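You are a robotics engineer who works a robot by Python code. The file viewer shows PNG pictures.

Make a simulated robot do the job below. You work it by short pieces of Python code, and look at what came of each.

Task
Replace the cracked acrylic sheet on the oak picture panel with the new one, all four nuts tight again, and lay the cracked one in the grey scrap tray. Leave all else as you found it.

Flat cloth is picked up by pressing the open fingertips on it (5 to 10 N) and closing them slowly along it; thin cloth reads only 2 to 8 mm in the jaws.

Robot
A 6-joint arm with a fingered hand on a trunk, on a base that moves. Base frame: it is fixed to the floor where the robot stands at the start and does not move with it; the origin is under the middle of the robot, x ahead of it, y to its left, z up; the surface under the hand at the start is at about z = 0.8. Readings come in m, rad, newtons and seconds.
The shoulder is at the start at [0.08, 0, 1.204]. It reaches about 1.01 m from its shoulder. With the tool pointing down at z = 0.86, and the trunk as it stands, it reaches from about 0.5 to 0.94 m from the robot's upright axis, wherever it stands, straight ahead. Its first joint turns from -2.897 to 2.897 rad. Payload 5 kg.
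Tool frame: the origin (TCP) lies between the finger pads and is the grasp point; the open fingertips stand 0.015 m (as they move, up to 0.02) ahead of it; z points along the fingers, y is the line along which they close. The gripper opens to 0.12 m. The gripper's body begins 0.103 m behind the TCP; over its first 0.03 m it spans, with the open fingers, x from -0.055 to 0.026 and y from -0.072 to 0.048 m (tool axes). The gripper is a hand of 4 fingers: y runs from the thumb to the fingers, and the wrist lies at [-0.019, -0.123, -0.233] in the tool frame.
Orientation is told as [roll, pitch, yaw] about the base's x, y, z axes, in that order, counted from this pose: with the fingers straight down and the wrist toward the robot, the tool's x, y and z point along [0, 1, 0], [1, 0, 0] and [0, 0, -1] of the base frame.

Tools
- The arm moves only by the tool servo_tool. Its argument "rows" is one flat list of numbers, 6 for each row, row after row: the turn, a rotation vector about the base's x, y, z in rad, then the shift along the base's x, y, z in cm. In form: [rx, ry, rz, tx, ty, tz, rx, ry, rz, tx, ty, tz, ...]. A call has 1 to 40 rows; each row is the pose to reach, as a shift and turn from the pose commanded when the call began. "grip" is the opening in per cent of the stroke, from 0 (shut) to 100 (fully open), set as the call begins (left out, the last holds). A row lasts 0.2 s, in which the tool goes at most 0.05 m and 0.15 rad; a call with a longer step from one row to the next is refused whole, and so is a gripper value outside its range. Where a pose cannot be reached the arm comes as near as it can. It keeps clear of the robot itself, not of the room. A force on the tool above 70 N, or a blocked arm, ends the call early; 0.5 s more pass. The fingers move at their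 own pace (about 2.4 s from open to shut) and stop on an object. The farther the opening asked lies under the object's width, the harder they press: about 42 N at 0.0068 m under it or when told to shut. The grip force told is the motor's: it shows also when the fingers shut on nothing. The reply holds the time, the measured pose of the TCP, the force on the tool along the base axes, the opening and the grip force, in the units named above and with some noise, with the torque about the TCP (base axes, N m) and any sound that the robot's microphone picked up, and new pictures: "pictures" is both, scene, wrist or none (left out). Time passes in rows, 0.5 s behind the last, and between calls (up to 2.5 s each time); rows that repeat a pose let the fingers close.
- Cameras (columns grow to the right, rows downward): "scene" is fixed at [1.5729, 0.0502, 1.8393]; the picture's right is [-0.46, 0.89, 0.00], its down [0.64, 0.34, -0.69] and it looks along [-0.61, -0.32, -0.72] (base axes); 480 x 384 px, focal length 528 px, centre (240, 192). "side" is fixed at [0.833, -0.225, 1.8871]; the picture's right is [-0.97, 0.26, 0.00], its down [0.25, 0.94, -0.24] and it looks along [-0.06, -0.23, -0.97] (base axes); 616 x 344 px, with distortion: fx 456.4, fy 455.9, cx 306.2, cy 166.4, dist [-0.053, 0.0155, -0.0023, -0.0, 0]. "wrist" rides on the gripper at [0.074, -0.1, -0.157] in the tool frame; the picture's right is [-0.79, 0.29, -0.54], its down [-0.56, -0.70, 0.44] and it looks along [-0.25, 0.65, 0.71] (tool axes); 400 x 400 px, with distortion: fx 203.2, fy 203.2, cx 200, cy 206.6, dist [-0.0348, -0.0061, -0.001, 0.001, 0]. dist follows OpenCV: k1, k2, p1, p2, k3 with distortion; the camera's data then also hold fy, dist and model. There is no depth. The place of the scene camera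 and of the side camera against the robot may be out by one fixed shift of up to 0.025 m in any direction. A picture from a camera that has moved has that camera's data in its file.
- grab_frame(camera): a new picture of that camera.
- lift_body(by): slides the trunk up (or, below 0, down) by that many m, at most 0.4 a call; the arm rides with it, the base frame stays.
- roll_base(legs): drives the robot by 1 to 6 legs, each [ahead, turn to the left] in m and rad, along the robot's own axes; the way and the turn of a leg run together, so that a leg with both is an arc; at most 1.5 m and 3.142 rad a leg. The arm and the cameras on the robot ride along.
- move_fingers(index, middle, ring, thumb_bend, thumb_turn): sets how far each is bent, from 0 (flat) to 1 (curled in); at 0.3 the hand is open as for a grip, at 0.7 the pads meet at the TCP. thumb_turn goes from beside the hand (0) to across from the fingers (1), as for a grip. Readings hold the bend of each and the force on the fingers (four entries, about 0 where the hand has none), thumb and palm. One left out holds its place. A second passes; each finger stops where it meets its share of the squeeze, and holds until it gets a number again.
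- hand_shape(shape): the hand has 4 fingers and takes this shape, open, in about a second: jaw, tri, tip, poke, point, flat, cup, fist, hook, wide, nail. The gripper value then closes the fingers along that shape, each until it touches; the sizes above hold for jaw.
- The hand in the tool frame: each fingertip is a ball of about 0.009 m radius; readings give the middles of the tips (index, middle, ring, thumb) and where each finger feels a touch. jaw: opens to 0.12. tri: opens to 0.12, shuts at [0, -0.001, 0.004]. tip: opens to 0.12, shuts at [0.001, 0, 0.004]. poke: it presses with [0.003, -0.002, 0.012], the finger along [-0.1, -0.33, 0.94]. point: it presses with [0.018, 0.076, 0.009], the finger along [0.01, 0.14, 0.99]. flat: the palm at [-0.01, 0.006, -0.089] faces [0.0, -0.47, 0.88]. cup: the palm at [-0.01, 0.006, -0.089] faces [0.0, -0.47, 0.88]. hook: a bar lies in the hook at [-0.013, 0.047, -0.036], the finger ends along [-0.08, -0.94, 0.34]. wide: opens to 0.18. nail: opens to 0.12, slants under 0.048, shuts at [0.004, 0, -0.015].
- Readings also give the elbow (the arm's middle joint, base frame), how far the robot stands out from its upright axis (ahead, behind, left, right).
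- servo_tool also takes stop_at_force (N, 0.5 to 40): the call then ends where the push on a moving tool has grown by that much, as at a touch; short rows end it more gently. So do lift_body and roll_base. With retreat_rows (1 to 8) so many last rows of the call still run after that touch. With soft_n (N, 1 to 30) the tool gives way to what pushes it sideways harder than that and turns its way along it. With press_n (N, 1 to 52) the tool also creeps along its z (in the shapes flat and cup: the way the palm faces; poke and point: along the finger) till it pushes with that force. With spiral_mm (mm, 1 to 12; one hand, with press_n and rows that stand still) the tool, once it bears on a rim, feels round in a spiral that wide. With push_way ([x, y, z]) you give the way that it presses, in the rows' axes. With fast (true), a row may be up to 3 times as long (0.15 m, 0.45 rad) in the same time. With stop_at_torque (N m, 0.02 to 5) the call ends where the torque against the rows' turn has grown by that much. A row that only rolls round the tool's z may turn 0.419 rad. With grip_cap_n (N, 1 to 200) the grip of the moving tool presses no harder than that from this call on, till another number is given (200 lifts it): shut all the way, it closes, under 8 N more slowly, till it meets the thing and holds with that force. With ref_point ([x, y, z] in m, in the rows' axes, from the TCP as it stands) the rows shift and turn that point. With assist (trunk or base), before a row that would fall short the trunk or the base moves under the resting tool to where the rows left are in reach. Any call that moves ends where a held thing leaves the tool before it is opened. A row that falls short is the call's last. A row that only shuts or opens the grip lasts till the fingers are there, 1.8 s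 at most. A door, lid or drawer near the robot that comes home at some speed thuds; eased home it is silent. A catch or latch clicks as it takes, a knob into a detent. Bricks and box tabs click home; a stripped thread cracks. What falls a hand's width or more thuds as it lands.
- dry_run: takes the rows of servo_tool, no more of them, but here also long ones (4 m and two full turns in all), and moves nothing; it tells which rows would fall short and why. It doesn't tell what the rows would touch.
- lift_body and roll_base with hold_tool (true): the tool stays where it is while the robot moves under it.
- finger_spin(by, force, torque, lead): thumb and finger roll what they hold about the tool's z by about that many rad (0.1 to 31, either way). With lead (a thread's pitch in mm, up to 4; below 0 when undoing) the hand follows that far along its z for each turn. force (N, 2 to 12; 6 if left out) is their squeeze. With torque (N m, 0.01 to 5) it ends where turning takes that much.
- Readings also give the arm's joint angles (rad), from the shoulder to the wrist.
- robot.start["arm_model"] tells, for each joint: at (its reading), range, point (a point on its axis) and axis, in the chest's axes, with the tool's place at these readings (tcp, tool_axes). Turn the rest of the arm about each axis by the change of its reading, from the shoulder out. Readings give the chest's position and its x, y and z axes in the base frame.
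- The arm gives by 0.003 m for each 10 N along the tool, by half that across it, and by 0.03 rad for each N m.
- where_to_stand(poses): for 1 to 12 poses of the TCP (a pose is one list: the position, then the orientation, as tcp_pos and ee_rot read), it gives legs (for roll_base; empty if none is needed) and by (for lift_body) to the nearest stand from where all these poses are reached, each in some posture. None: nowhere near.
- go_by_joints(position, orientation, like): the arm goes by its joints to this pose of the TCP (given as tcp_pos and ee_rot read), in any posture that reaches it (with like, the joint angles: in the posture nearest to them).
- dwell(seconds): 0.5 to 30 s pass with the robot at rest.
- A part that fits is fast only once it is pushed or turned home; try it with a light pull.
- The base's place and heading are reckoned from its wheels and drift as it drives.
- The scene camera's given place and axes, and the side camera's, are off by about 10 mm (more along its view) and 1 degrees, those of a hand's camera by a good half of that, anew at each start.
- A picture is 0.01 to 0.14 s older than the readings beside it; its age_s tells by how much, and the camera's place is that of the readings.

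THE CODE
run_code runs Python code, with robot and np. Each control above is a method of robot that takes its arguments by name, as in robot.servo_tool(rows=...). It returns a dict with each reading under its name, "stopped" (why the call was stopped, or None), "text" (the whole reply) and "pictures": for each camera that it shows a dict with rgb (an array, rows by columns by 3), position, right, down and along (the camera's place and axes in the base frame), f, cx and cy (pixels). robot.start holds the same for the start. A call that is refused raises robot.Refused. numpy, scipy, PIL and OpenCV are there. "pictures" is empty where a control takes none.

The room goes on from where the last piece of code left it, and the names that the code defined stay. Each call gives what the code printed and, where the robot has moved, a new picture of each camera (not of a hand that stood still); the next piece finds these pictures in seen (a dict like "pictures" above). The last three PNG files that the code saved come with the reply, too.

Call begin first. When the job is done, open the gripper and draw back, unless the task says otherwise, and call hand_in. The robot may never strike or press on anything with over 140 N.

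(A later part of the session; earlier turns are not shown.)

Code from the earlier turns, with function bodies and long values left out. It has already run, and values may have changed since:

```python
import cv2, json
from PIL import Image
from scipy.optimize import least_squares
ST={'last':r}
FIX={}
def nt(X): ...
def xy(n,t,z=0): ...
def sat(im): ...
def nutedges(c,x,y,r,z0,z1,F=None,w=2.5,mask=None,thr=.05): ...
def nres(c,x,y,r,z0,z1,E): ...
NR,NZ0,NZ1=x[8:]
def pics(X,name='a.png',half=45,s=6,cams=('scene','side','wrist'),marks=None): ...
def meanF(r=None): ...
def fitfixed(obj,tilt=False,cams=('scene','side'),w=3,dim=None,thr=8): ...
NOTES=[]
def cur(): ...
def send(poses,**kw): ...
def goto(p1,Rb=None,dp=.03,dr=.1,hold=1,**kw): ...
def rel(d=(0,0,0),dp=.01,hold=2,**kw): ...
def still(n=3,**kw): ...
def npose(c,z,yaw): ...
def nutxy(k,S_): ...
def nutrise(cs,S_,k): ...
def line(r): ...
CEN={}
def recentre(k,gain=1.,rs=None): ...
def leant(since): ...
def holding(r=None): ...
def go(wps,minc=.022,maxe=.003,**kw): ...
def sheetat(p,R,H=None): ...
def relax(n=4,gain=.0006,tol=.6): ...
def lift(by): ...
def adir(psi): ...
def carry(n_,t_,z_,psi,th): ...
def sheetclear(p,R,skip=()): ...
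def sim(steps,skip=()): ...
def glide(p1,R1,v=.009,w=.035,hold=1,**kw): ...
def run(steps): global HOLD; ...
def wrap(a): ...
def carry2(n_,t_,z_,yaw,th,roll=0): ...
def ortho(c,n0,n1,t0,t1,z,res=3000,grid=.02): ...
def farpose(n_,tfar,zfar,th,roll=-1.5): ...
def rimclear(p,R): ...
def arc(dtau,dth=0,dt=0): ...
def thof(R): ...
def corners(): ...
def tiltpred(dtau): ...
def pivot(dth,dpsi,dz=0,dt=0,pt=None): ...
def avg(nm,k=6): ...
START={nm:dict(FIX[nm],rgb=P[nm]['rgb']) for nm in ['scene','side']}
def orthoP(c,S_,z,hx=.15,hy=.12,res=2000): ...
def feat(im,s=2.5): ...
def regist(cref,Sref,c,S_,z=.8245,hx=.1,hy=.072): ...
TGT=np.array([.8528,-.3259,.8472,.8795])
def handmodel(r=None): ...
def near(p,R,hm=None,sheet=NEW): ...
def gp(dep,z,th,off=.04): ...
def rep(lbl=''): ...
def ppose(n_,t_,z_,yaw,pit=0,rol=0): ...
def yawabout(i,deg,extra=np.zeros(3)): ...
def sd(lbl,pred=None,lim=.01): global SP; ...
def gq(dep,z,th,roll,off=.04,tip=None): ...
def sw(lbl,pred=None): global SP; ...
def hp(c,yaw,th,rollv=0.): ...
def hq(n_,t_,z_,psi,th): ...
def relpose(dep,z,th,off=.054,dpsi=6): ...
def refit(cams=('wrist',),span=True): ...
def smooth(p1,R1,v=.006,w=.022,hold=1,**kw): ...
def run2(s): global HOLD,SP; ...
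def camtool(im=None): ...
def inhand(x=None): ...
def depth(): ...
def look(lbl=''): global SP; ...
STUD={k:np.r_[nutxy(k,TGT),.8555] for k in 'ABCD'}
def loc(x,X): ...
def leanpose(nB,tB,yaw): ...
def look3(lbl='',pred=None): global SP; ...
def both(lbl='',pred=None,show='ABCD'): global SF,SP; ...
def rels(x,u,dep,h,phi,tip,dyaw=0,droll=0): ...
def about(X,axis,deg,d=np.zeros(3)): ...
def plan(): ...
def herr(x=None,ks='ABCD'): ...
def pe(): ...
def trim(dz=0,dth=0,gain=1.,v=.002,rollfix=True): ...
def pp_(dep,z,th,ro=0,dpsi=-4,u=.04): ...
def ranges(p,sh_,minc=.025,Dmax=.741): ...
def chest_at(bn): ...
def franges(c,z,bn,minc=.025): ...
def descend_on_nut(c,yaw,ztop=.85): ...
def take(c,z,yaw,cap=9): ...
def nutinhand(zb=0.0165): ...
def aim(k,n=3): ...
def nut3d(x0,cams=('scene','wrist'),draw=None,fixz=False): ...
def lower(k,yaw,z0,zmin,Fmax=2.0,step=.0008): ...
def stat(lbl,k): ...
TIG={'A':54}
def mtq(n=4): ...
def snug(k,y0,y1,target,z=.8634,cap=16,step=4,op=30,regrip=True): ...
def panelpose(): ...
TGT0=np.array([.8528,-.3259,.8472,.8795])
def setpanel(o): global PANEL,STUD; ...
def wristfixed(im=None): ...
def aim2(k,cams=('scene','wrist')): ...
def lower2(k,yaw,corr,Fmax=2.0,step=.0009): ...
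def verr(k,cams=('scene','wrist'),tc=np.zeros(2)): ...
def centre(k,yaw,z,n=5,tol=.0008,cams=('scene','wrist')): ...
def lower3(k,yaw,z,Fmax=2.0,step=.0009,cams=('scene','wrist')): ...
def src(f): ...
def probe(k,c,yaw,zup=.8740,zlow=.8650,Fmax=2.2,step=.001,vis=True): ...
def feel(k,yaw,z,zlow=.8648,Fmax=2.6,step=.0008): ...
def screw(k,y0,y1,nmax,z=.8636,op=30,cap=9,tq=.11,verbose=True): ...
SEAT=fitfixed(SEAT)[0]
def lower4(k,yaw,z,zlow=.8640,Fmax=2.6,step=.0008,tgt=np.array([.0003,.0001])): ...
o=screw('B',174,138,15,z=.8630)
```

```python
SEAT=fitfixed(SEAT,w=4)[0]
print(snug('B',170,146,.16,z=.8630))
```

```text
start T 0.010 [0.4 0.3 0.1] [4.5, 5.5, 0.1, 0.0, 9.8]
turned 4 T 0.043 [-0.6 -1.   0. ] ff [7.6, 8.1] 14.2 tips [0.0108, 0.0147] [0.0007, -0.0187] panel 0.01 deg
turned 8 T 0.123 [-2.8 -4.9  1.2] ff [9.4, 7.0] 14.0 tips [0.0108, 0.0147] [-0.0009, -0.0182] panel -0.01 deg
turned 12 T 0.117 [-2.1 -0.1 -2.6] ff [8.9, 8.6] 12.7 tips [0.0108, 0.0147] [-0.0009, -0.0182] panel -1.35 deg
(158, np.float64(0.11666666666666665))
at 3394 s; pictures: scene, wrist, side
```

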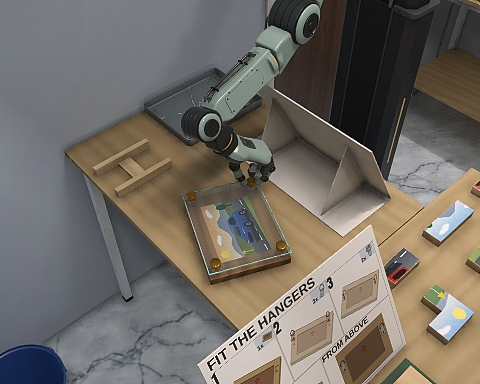

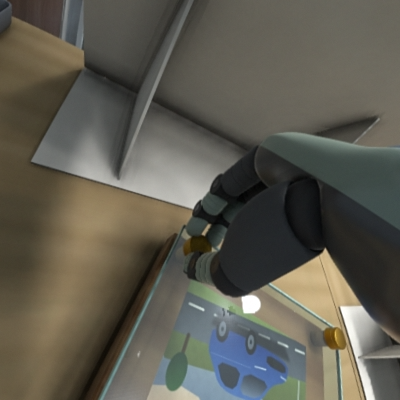

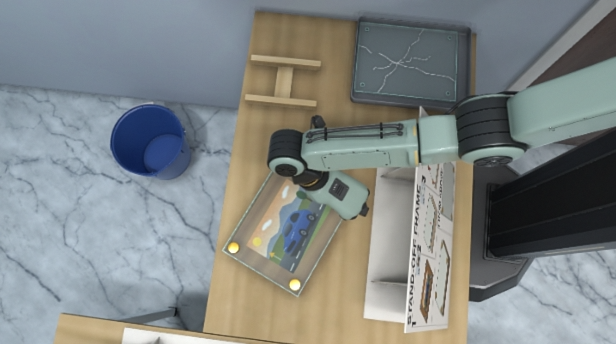

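```python
r=still(2,grip=33);line(r)
old=STUD['B'][:2].copy();o=panelpose();setpanel(o);CEN['B']=CEN['B']+STUD['B'][:2]-old;print(STUD['B'][:2]-old,CEN['B'])
SEAT[3]=TGT[3];SEAT[:2]=TGT[:2]+[.0004,-.0008];SEAT=fitfixed(SEAT,w=4)[0];SEAT=fitfixed(SEAT)[0];print(SEAT)
print(snug('B',168,148,.15,z=.8628))
```

```text
3395.3 F [-0.5  0.  -0.6] w 0.0399 gf 0.0 ff 0.0 0.0 [0.0112, 0.0293, 0.005] [0.0002, -0.0299, 0.0027] None None
panel [ 0.8569 -0.3249  0.8472  0.8131] [ 0.8569 -0.3248  0.8472  0.8128]
[0.0022 0.0045] [ 0.7238 -0.3481]
[ 0.8573 -0.3259  0.8468  0.811 ]
start T -0.020 [-0.4 -0.  -0. ] [8.5, 7.4, 0.1, 0.0, 14.3]
turned 4 T 0.023 [-2.2 -1.9 -0.1] ff [9.6, 7.1] 14.1 tips [0.0116, 0.0159] [0.0006, -0.0182] panel -0.00 deg
turned 8 T 0.077 [ 1.4 -3.6  1.1] ff [10.0, 6.4] 16.3 tips [0.0117, 0.0151] [-0.0017, -0.0191] panel 0.00 deg
turned 12 T 0.143 [ 1.3 -4.6  4.4] ff [11.7, 5.9] 17.9 tips [0.0117, 0.0151] [-0.0009, -0.0188] panel -0.01 deg
turned 16 T 0.163 [-2.3 -4.9  5. ] ff [13.7, 6.2] 16.9 tips [0.0117, 0.0151] [-0.0009, -0.0188] panel -0.01 deg
(152, np.float64(0.16333333333333333))
at 3407 s; pictures: scene, wrist, side
```

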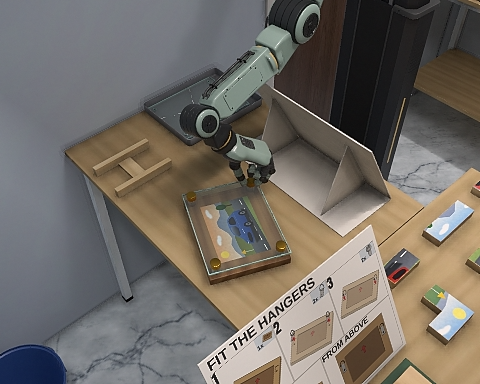

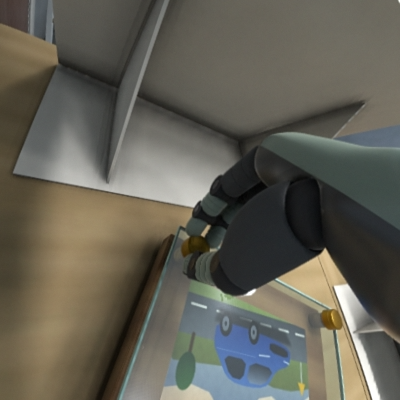

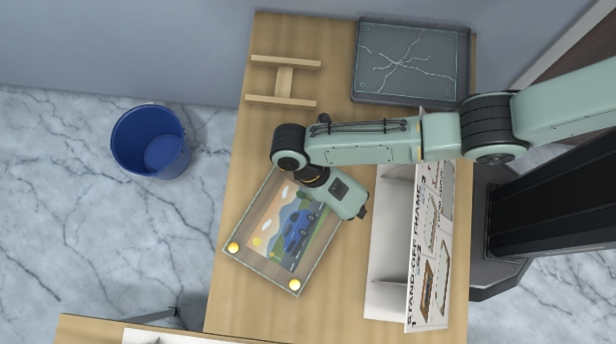

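```python
t0=ST['last']['t']
r=still(2,grip=33);line(r)
r=goto(*npose(CEN['B'],.878,150),dp=.005,hold=1);line(r)
r=goto(*npose(CEN['B'],.889,144),dp=.005,hold=2);line(r);print(r['joint angles'],leant(t0))
sim([('tool',*npose(xy(.85,-.14,0),.905,125)),('tool',*npose(xy(.88,-.27,0),.94,95)),('tool',*npose(xy(.88,-.30,0),1.0,75))])
```

```text
3409.4 F [-0.3 -0.4  0.4] w 0.0413 gf 0.0 ff 0.0 0.0 [0.0114, 0.0285, 0.0049] [0.0002, -0.0296, 0.0028] None None
3410.6 F [-0.5 -0.5  1.1] w 0.041 gf 0.0 ff 0.0 0.0 [0.011, 0.0284, 0.0054] [0.0002, -0.0296, 0.0028] None None
3411.8 F [-0.1  0.2  0. ] w 0.041 gf 0.1 ff 0.0 0.0 [0.011, 0.0284, 0.0054] [0.0002, -0.0296, 0.0028] None None
[-0.103, 0.408, 0.0, 1.04, 0.442, -1.93, -2.374] False
tool err 0.0000 j4 0.96 j6 1.93 j7 2.35 [ 0.07  0.49  0.    0.96  0.5  -1.87 -2.23] {'card': (0.04, 'fore')}
tool err 0.0000 j4 0.98 j6 1.87 j7 2.20 [ 0.36  0.51  0.    1.04  0.59 -1.82 -1.97] {'card': (0.056, 'fore')}
tool err 0.0000 j4 1.10 j6 1.85 j7 1.90 [ 0.44  0.43  0.    1.34  0.66 -1.85 -1.61] {}
at 3412 s; pictures: scene, wrist, side
```

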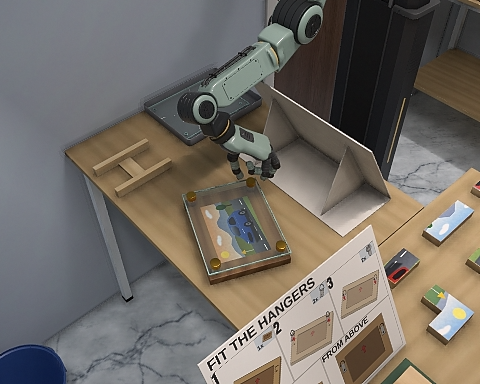

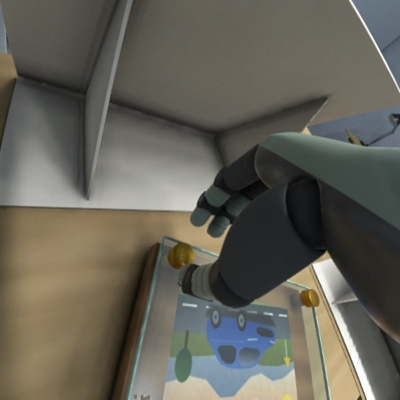

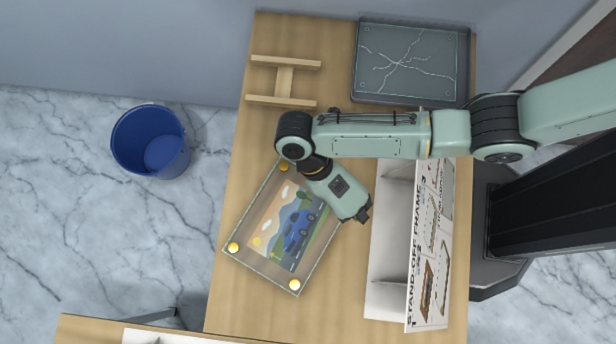

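```python
t0=ST['last']['t']
r=go([npose(xy(.85,-.14,0),.905,125),npose(xy(.88,-.27,0),.94,95),npose(xy(.88,-.30,0),1.0,75)],dp=.015,dr=.06);line(r);print(leant(t0))
o=panelpose();setpanel(o);SEAT=fitfixed(SEAT,w=4)[0];print(fitfixed(SEAT),fitfixed(SEAT,tilt=True))
for i in range(2):
    a=avg('scene',6);print({k:nutrise([a],TGT,k) for k in 'ABCD'})
print(type(START),list(START.keys()) if hasattr(START,'keys') else '')
def rgbof(x): return x['rgb'] if isinstance(x,dict) else x
ims=[]
for nm in ('scene','side'):
    a=np.asarray(rgbof(robot.start['pictures'][nm])).astype(np.uint8);b=np.asarray(avg(nm,3)['rgb']).astype(np.uint8)
    im=np.hstack([a,b]);im=cv2.resize(im,None,fx=1.6 if nm=='scene' else 1.3,fy=1.6 if nm=='scene' else 1.3,interpolation=cv2.INTER_CUBIC)
    Image.fromarray(im).save(nm+'_cmp.png')
```

```text
route True {'card': (0.04, 'fore'), 'card2': (0.31, 'hand'), 'table': (0.076, 'tip'), 'wall': (0.116, 'wrist')}
3418.3 F [ 0.3  0.4 -0. ] w 0.041 gf 0.1 ff 0.1 0.1 [0.011, 0.0284, 0.0054] [0.0002, -0.0296, 0.0028] None None
False
panel [ 0.8569 -0.3249  0.8472  0.8127] [ 0.8569 -0.3249  0.8472  0.8129]
(array([ 0.8573, -0.3258,  0.8469,  0.8109]), [149, 160], 0.06) (array([ 0.8573, -0.3258,  0.8469,  0.8106,  0.0027,  0.0007]), [150, 160], 0.05)
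{'A': np.float64(-1.24), 'B': np.float64(-0.51), 'C': np.float64(-1.2), 'D': np.float64(-1.89)}
{'A': np.float64(-1.34), 'B': np.float64(-0.47), 'C': np.float64(-1.21), 'D': np.float64(-1.96)}
<class 'dict'> ['scene', 'side']
at 3418 s; pictures: scene, wrist, side, scene_cmp.png, side_cmp.png
```

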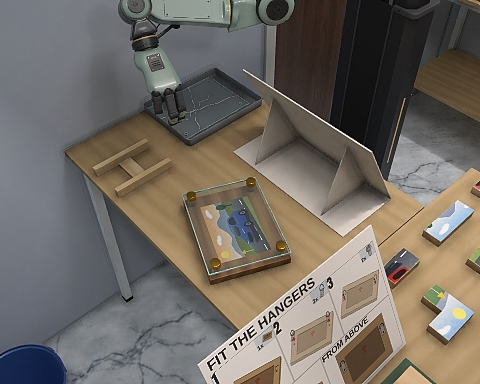

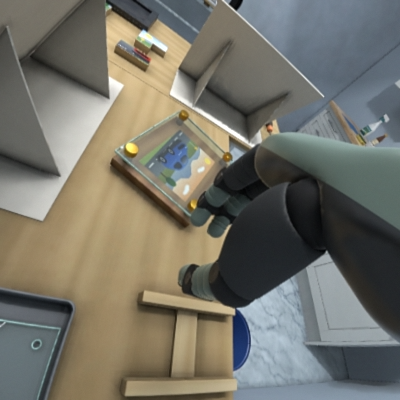

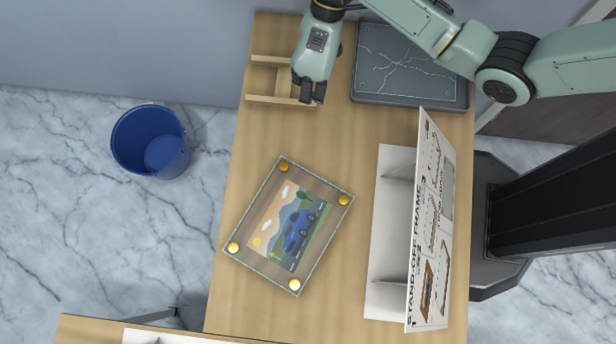

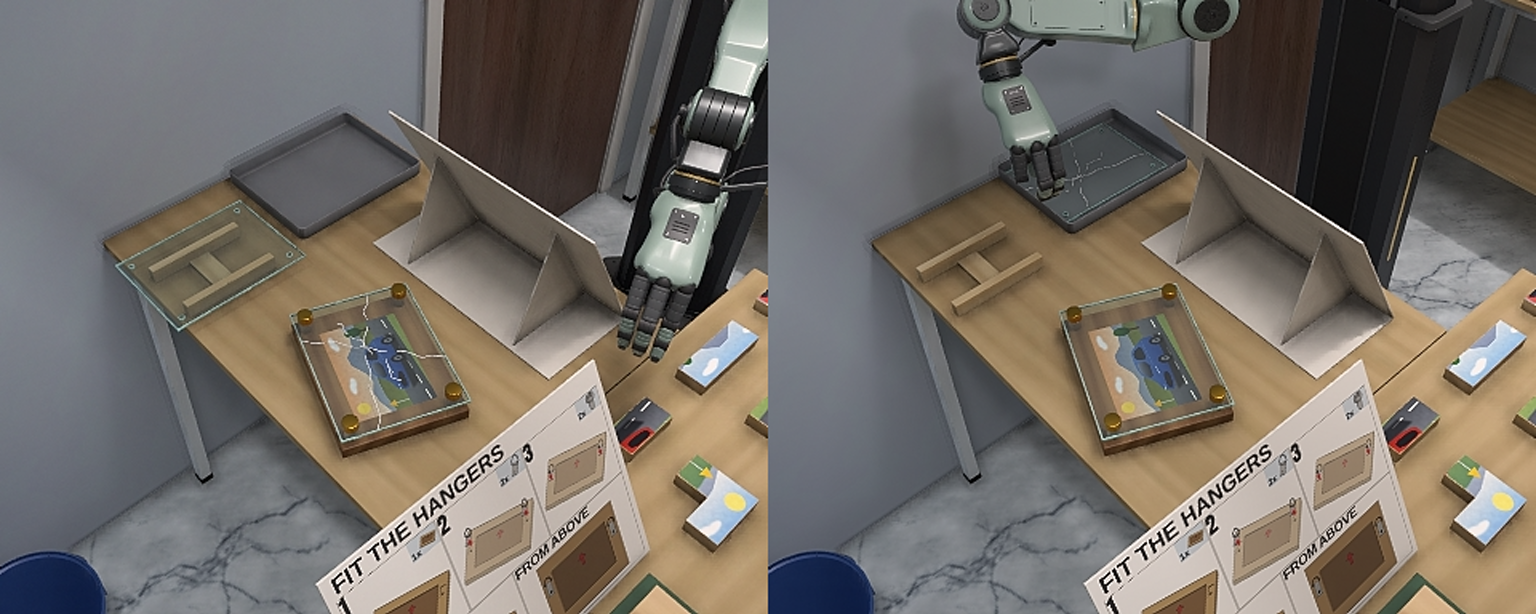

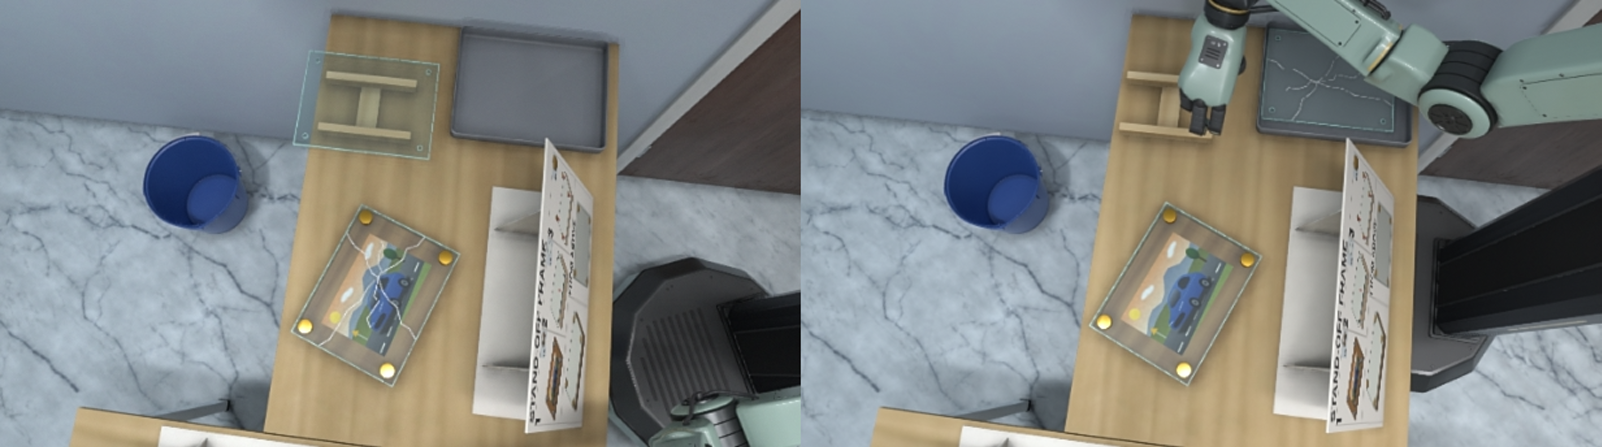

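```python
def free3(cs,x0):
    Fs=[sat(c) for c in cs];x=np.array(x0,float)
    for it in range(6):
        E=[nutedges(c,*x[:2],NR,NZ0+x[2],NZ1+x[2],F=F,w=4 if it<3 else 2,thr=.08) for c,F in zip(cs,Fs)]
        s=least_squares(lambda x:np.concatenate([nres(c,*x[:2],NR,NZ0+x[2],NZ1+x[2],e) for c,e in zip(cs,E)]),x,loss='cauchy',f_scale=.5);x=s.x
    return x,[len(e) for e in E]
cs0=[dict(FIX[n],rgb=np.asarray(rgbof(robot.start['pictures'][n]))) for n in ('scene','side')]
cs1=[avg(n,5) for n in ('scene','side')]
for k in 'ABCD':
    a=free3(cs0,np.r_[nutxy(k,TGT0),0]);b=free3(cs1,np.r_[nutxy(k,TGT),0])
    print(k,'start',(a[0]*1e3).round(1),a[1],'now',(b[0]*1e3).round(1),b[1],'moved',((b[0]-a[0])*1e3).round(1))
for n in NOTES:
    if not n[1].startswith('stopped in row'): print(n)
```

```text
A start [ 845.9 -458.    -0.2] [24, 24] now [ 839.4 -459.8   -1. ] [24, 24] moved [-6.5 -1.8 -0.8]
B start [ 724.1 -353.8   -0.6] [24, 24] now [ 722.9 -349.3   -0.1] [24, 24] moved [-1.2  4.4  0.5]
C start [ 865.5 -188.    -4.6] [24, 12] now [ 872.6 -190.7   -2.9] [24, 12] moved [ 7.1 -2.7  1.7]
D start [ 988.5 -291.9   -2.2] [24, 17] now [ 990.4 -300.2   -1.2] [24, 18] moved [ 1.9 -8.3  1. ]
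(2169.5, 'out of reach, approached as far as the arm can: row 6 (row 6: the arm is stretched; short by 0.003 m and 0.0 rad)')
(2177.5, 'out of reach, approached as far as the arm can: row 1')
at 3418 s; pictures: none, as the robot has not moved
```

```python
print(nt(STUD['C']))
for bn in (.298,.32,.34,.36):
    print(bn,franges(STUD['C'],.864,bn),franges(STUD['C'],.89,bn))
```

```text
[0.8861 0.1178 0.8555]
0.298 [(80, 104)] [(68, 112)]
0.32 [(84, 112)] [(76, 124)]
0.34 [(92, 120)] [(84, 132)]
0.36 [(96, 132)] [(92, 140)]
at 3418 s; pictures: none, as the robot has not moved
```

```python
CEN['C']=STUD['C'][:2]+[.0012,.0012]
sim([('tool',*npose(xy(.90,-.10,0),.95,85)),('tool',*npose(xy(.90,.03,0),.91,96)),('tool',*npose(CEN['C'],.895,104)),('tool',*npose(CEN['C'],.864,104)),('tool',*npose(CEN['C'],.864,82))])
```

```text
tool err 0.0000 j4 1.27 j6 1.84 j7 1.60 [ 0.06  0.38  0.    1.27  0.65 -1.63 -1.52] {'card': (0.052, 'fore')}
tool err 0.0000 j4 0.98 j6 1.61 j7 1.59 [-0.18  0.49  0.    0.98  0.65 -1.46 -1.59] {'card': (0.05, 'fore')}
tool err 0.0000 j4 0.73 j6 1.44 j7 1.66 [-0.34  0.6   0.    0.73  0.66 -1.34 -1.66] {'card': (0.058, 'fore')}
tool err 0.0000 j4 0.48 j6 1.28 j7 1.77 [-0.34  0.69  0.    0.48  0.7  -1.21 -1.77] {'table': (0.047, 'tip')}
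tool err 0.0000 j4 0.58 j6 1.21 j7 1.69 [-0.35  0.46  0.    0.89  0.64 -1.12 -1.32] {'card': (0.032, 'fore'), 'table': (0.047, 'tip')}
at 3418 s; pictures: none, as the robot has not moved
```

```python
t0=ST['last']['t']
r=go([npose(xy(.90,-.10,0),.95,85),npose(xy(.90,.03,0),.91,94),npose(CEN['C'],.895,100),npose(CEN['C'],.884,100)],dp=.015,dr=.06)
r=still(2,grip=36);line(r);print(r['joint angles'],leant(t0))
SEAT=fitfixed(SEAT)[0]
for i in range(3):
    d,pw,Rw,f=wristfixed();print(f,((pw-STUD['C'])*1e3).round(1),((camtool()[0]-cur()[0])*1e3).round(1))
pics(STUD['C'],'a.png',half=30,s=8)
```

```text
route True {'card': (0.049, 'fore'), 'card2': (0.103, 'hand'), 'table': (0.067, 'tip'), 'wall': (0.144, 'wrist')}
3427.5 F [-0. -0.  0.] w 0.0438 gf 0.1 ff 0.1 0.0 [0.0114, 0.0305, 0.0054] [0.0002, -0.0317, 0.0028] None None
[-0.349, 0.574, 0.0, 0.745, 0.668, -1.274, -1.606] False
(array([ 0.8574, -0.327 ,  0.8503,  0.8169]), [43], 0.03) [ 1.9  4.1 24.9] [-0.1  2.2  0.3]
(array([ 0.8574, -0.327 ,  0.8504,  0.8171]), [42], 0.03) [ 2.   4.1 24.8] [-0.1  2.2  0.3]
(array([ 0.8575, -0.3269,  0.8502,  0.8171]), [42], 0.03) [ 1.9  4.  25. ] [-0.1  2.2  0.3]
at 3428 s; pictures: scene, wrist, side, a.png
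```

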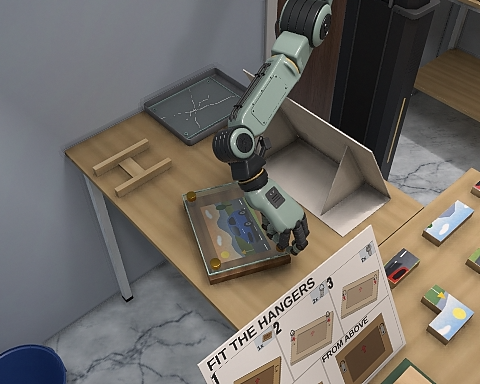

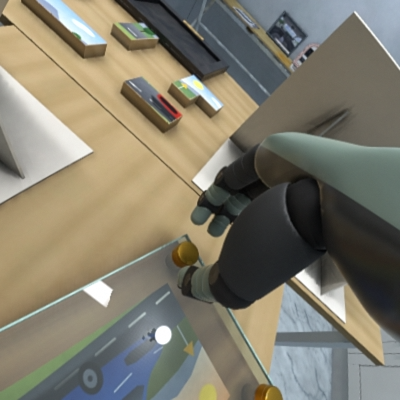

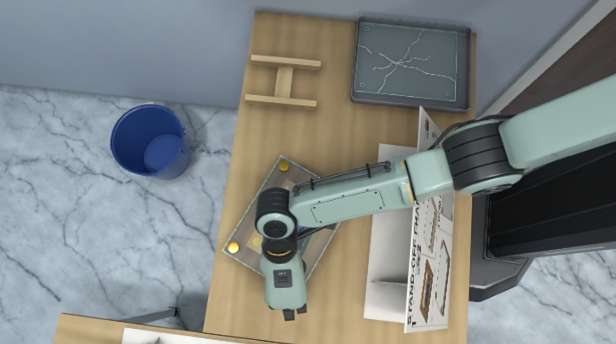

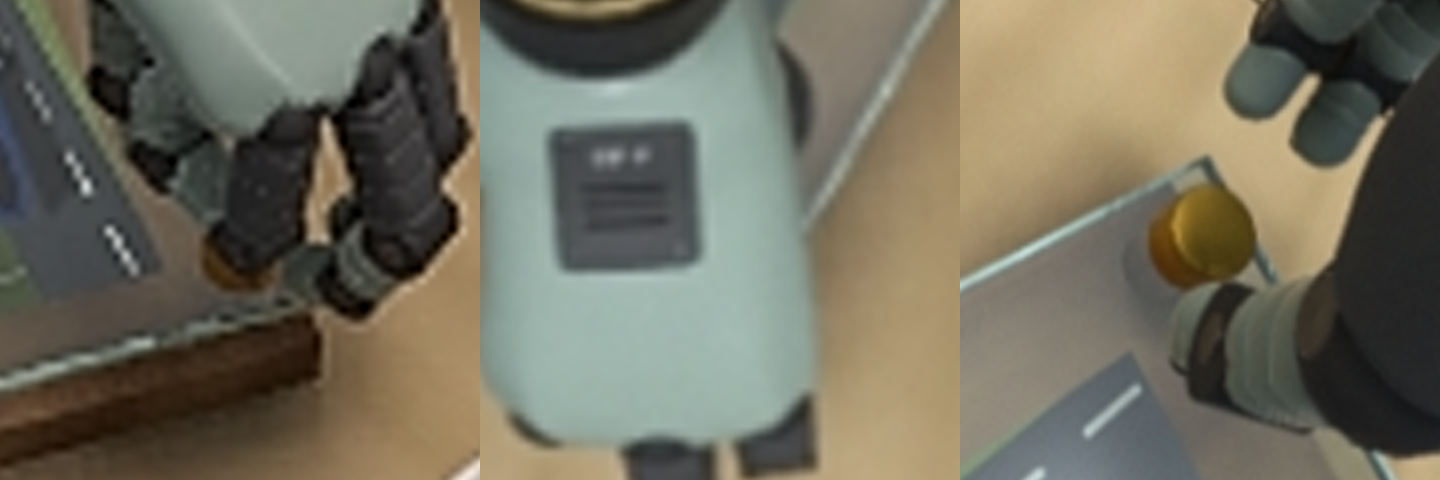

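```python
CEN['C']=CEN['C']-[.0005,.0015]
r=goto(*npose(CEN['C'],.868,100),dp=.004,hold=3);line(r)
z=.868
while z>.8640:
    z-=.001;r=send([npose(CEN['C'],z,100)]*2);print(round(z,4),meanF().round(1),max(r['finger forces']),r['tcp_pos'])
    if max(r['finger forces'])>.7: z+=.0015;break
for i in range(2):
    send([npose(CEN['C'],z,100)]*2,grip=30);r=still(3,grip=0,grip_cap_n=6);r2=still(2);line(r2);print(holding(r2),recentre('C',.8,[r,r2]),CEN['C'])
print(snug('C',100,80,.15,z=z))
```

```text
3429.2 F [ 0.3 -0.2 -0.3] w 0.0438 gf 0.1 ff 0.0 0.0 [0.0114, 0.0305, 0.0054] [0.0002, -0.0317, 0.0028] None None
0.867 [-0.1 -0.4 -0.4] 0.1 [0.8764, -0.1884, 0.8641]
0.866 [-0.1  0.5 -0.1] 0.1 [0.8758, -0.1878, 0.8645]
0.865 [ 0.  -0.2  0.5] 0.1 [0.8759, -0.1878, 0.8644]
0.864 [-0.4  0.3  0.2] 0.1 [0.8764, -0.1895, 0.8624]
3435.0 F [-0.5  1.2 -0.1] w 0.0169 gf 5.5 ff 3.5 4.2 [0.0117, 0.0172, 0.0054] [0.0002, -0.0193, 0.0024] [0.0073, 0.0104, 0.0048] [-0.0003, -0.0114, 0.0028]
True [0.0001 0.0008] [ 0.875  -0.1907]
3439.4 F [-0.6  1.6 -0. ] w 0.0145 gf 5.8 ff 3.9 3.5 [0.0115, 0.0125, 0.0046] [-0.0001, -0.019, 0.0033] [0.0091, 0.0101, 0.0056] [0.0002, -0.0122, 0.0029]
True [0.0006 0.0005] [ 0.8745 -0.1906]
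start T -0.035 [1.2 1.  0.6] [6.9, 8.2, 0.0, 0.0, 13.7]
turned 4 T -0.010 [-0.2  0.2  0.2] ff [8.0, 11.0] 14.1 tips [0.0119, 0.0109] [-0.0002, -0.0158] panel -0.01 deg
turned 8 T 0.100 [ 1.7  6.  -3.1] ff [8.2, 9.8] 12.2 tips [0.0116, 0.0122] [-0.0012, -0.0149] panel 0.01 deg
turned 12 T 0.097 [ 0.5  2.3 -6.3] ff [11.3, 9.6] 13.4 tips [0.0113, 0.0109] [-0.0005, -0.0163] panel -0.39 deg
turned 16 T 0.140 [ 0.5  0.1 -7.3] ff [13.6, 11.2] 14.7 tips [0.0113, 0.0112] [0.0006, -0.0182] panel -0.29 deg
turned 20 T 0.143 [ 0.5 -1.9 -7.7] ff [11.2, 10.3] 15.6 tips [0.0113, 0.0112] [0.0006, -0.0182] panel 0.47 deg
(80, np.float64(0.14333333333333334))
at 3454 s; pictures: scene, wrist, side
```

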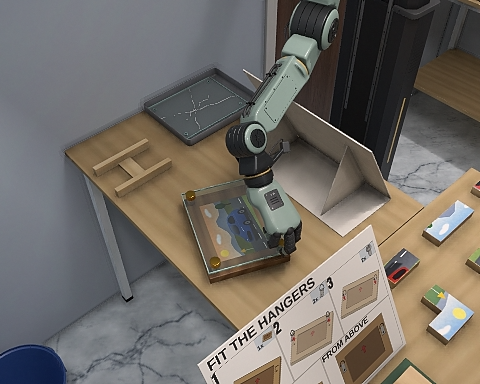

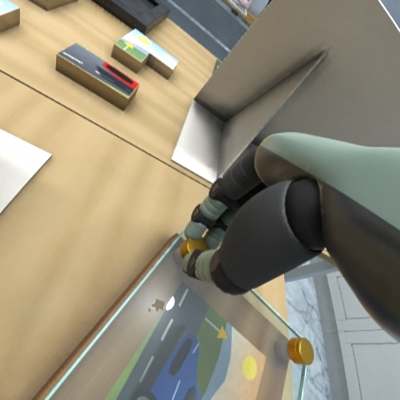

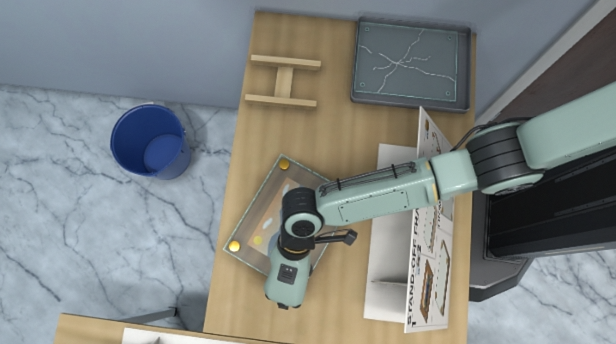

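```python
t0=ST['last']['t']
for i in range(6):
    r=rel((0,0,-.0008),hold=2);print(meanF().round(1),r['tcp_pos'])
    if meanF()[2]>-1.5: break
r=still(2,grip=35);line(r)
r=rel((0,0,.03),dp=.005);line(r)
sim([('tool',*npose(xy(.92,.05,0),.93,82)),('tool',*npose(xy(.92,-.12,0),.98,75)),('tool',*npose(xy(.88,-.27,0),1.03,72))])
```

```text
[ 0.8 -0.7 -7.4] [0.8709, -0.19, 0.8625]
[-0.4  0.4 -5.8] [0.8728, -0.1915, 0.8627]
[ 0.4  0.6 -3.5] [0.8725, -0.1918, 0.8626]
[ 0.7  0.8 -3. ] [0.8726, -0.191, 0.8633]
[ 0.6 -0.5 -0.5] [0.8718, -0.1915, 0.8631]
3459.1 F [ 0.2 -0.   0. ] w 0.0434 gf 0.0 ff 0.0 0.0 [0.0111, 0.0292, 0.0058] [0.0004, -0.0305, 0.0034] None None
3461.0 F [ 0.1 -0.3  0.1] w 0.0434 gf 0.2 ff 0.0 0.0 [0.0111, 0.0292, 0.0058] [0.0004, -0.0305, 0.0034] None None
tool err 0.0000 j4 1.07 j6 1.36 j7 1.32 [-0.22  0.45  0.    1.1   0.62 -1.36 -1.32] {'card': (0.039, 'fore')}
tool err 0.0000 j4 1.14 j6 1.62 j7 1.36 [ 0.1   0.39  0.    1.35  0.64 -1.62 -1.36] {'card': (0.054, 'fore')}
tool err 0.0000 j4 1.38 j6 1.88 j7 1.46 [ 0.39  0.39  0.    1.49  0.68 -1.88 -1.46] {}
at 3461 s; pictures: scene, wrist, side
```

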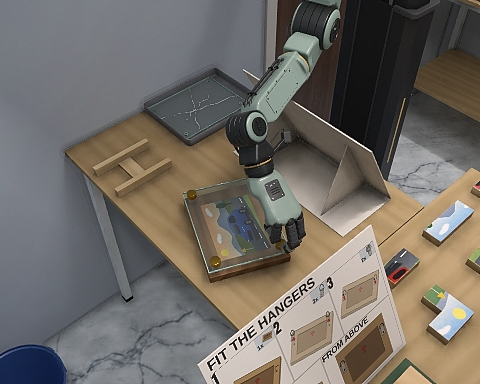

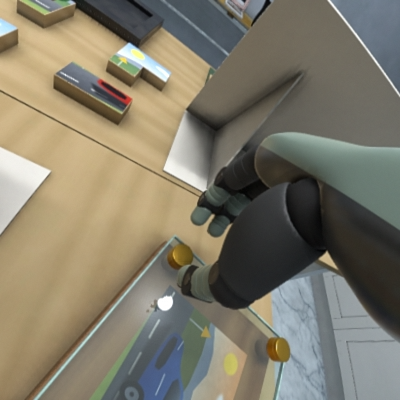

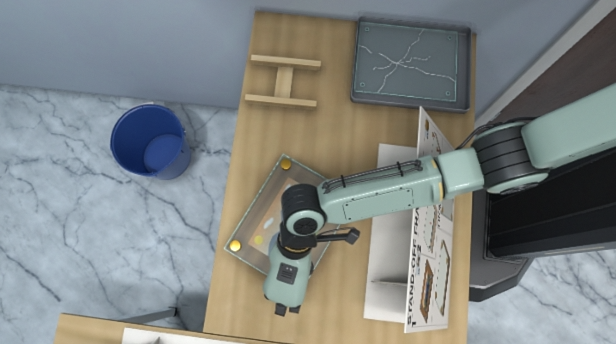

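```python
r=go([npose(xy(.92,.05,0),.93,82),npose(xy(.92,-.12,0),.98,75),npose(xy(.88,-.25,0),1.03,72)],dp=.015,dr=.06)
r=still(3,grip=100,grip_cap_n=200);line(r);print(leant(t0))
o=panelpose();setpanel(o)
SEAT[3]=TGT[3];SEAT[:2]=TGT[:2]+[.0004,-.0008];SEAT=fitfixed(SEAT,w=4)[0];print(fitfixed(SEAT,tilt=True))
a=avg('scene',6);print({k:nutrise([a],TGT,k) for k in 'ABCD'})
cs1=[avg(n,5) for n in ('scene','side')]
for k in 'ABCD':
    a=free3(cs0,np.r_[nutxy(k,TGT0),0]);b=free3(cs1,np.r_[nutxy(k,TGT),0]);print(k,'moved mm',((b[0]-a[0])*1e3).round(1))
print('turn from start deg',np.degrees(TGT[3]-TGT0[3]))
im=cs1[0]['rgb'].astype(np.uint8)[55:300,80:330]
Image.fromarray(cv2.resize(im,None,fx=4,fy=4,interpolation=cv2.INTER_CUBIC)).save('a.png')
```

```text
route True {'card': (0.042, 'fore'), 'card2': (0.127, 'hand'), 'table': (0.085, 'tip'), 'wall': (0.167, 'wrist')}
3474.2 F [-0.1  0.   0.1] w 0.1142 gf 0.1 ff 0.1 0.1 [0.0113, 0.065, 0.005] [-0.0003, -0.0697, 0.0016] None None
False
panel [ 0.852  -0.3275  0.8472  0.8085] [ 0.8519 -0.3276  0.8472  0.8087]
(array([ 0.8523, -0.3286,  0.847 ,  0.8071,  0.0023,  0.0009]), [156, 158], 0.05)
{'A': np.float64(-1.05), 'B': np.float64(-0.48), 'C': np.float64(-1.89), 'D': np.float64(-2.16)}
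A moved mm [-11.9  -4.2  -0.6]
B moved mm [-6.   2.   0.3]
C moved mm [ 2.3 -5.8  0.2]
D moved mm [ -2.9 -11.7   0.6]
turn from start deg -4.061133182353156
at 3488 s; pictures: scene, wrist, side, a.png
```

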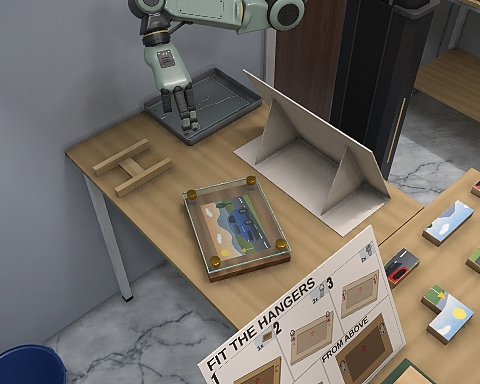

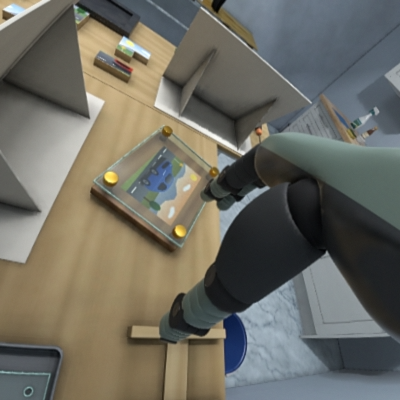

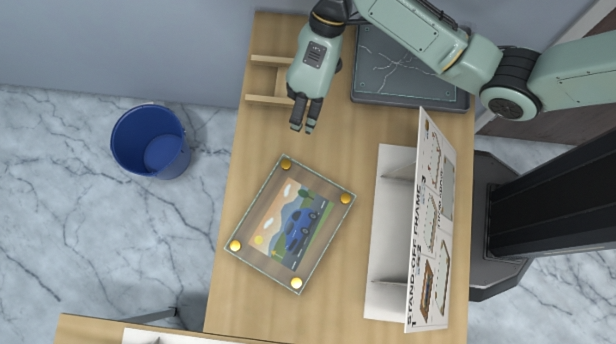

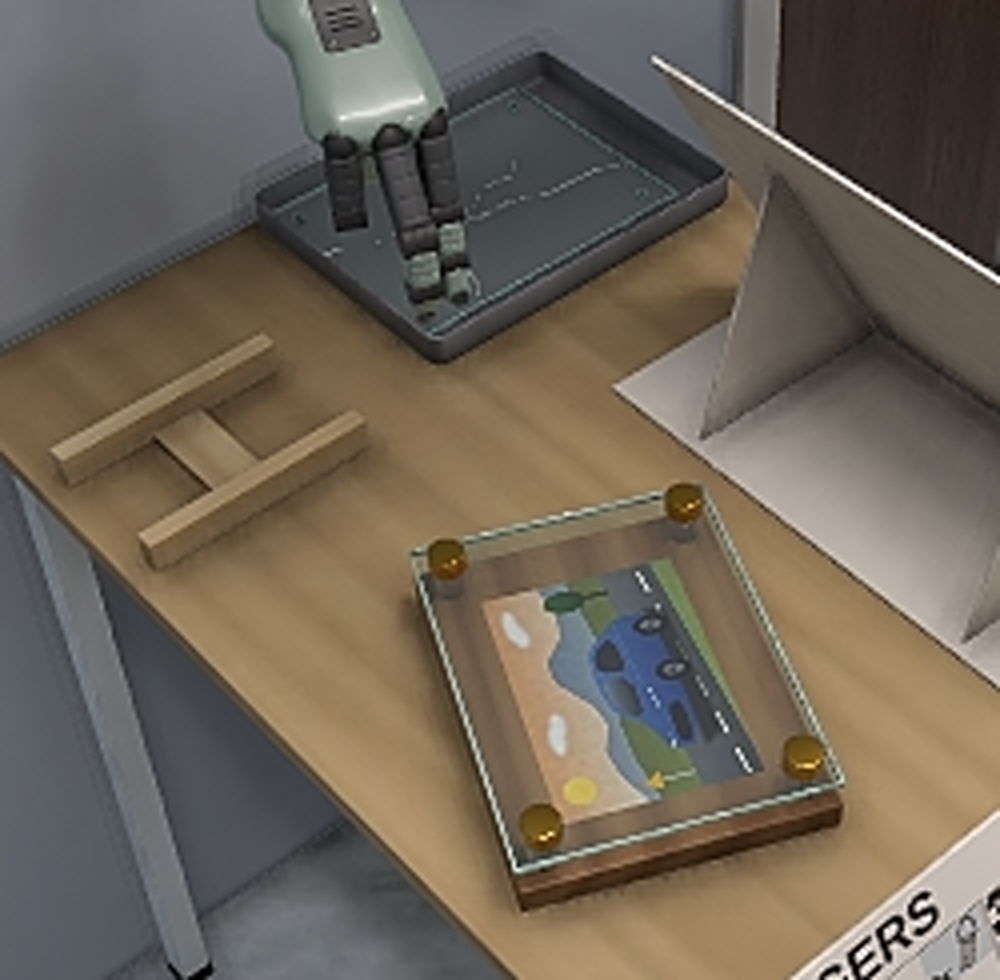

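Request:
hand_in()

```text
Handed in.
```

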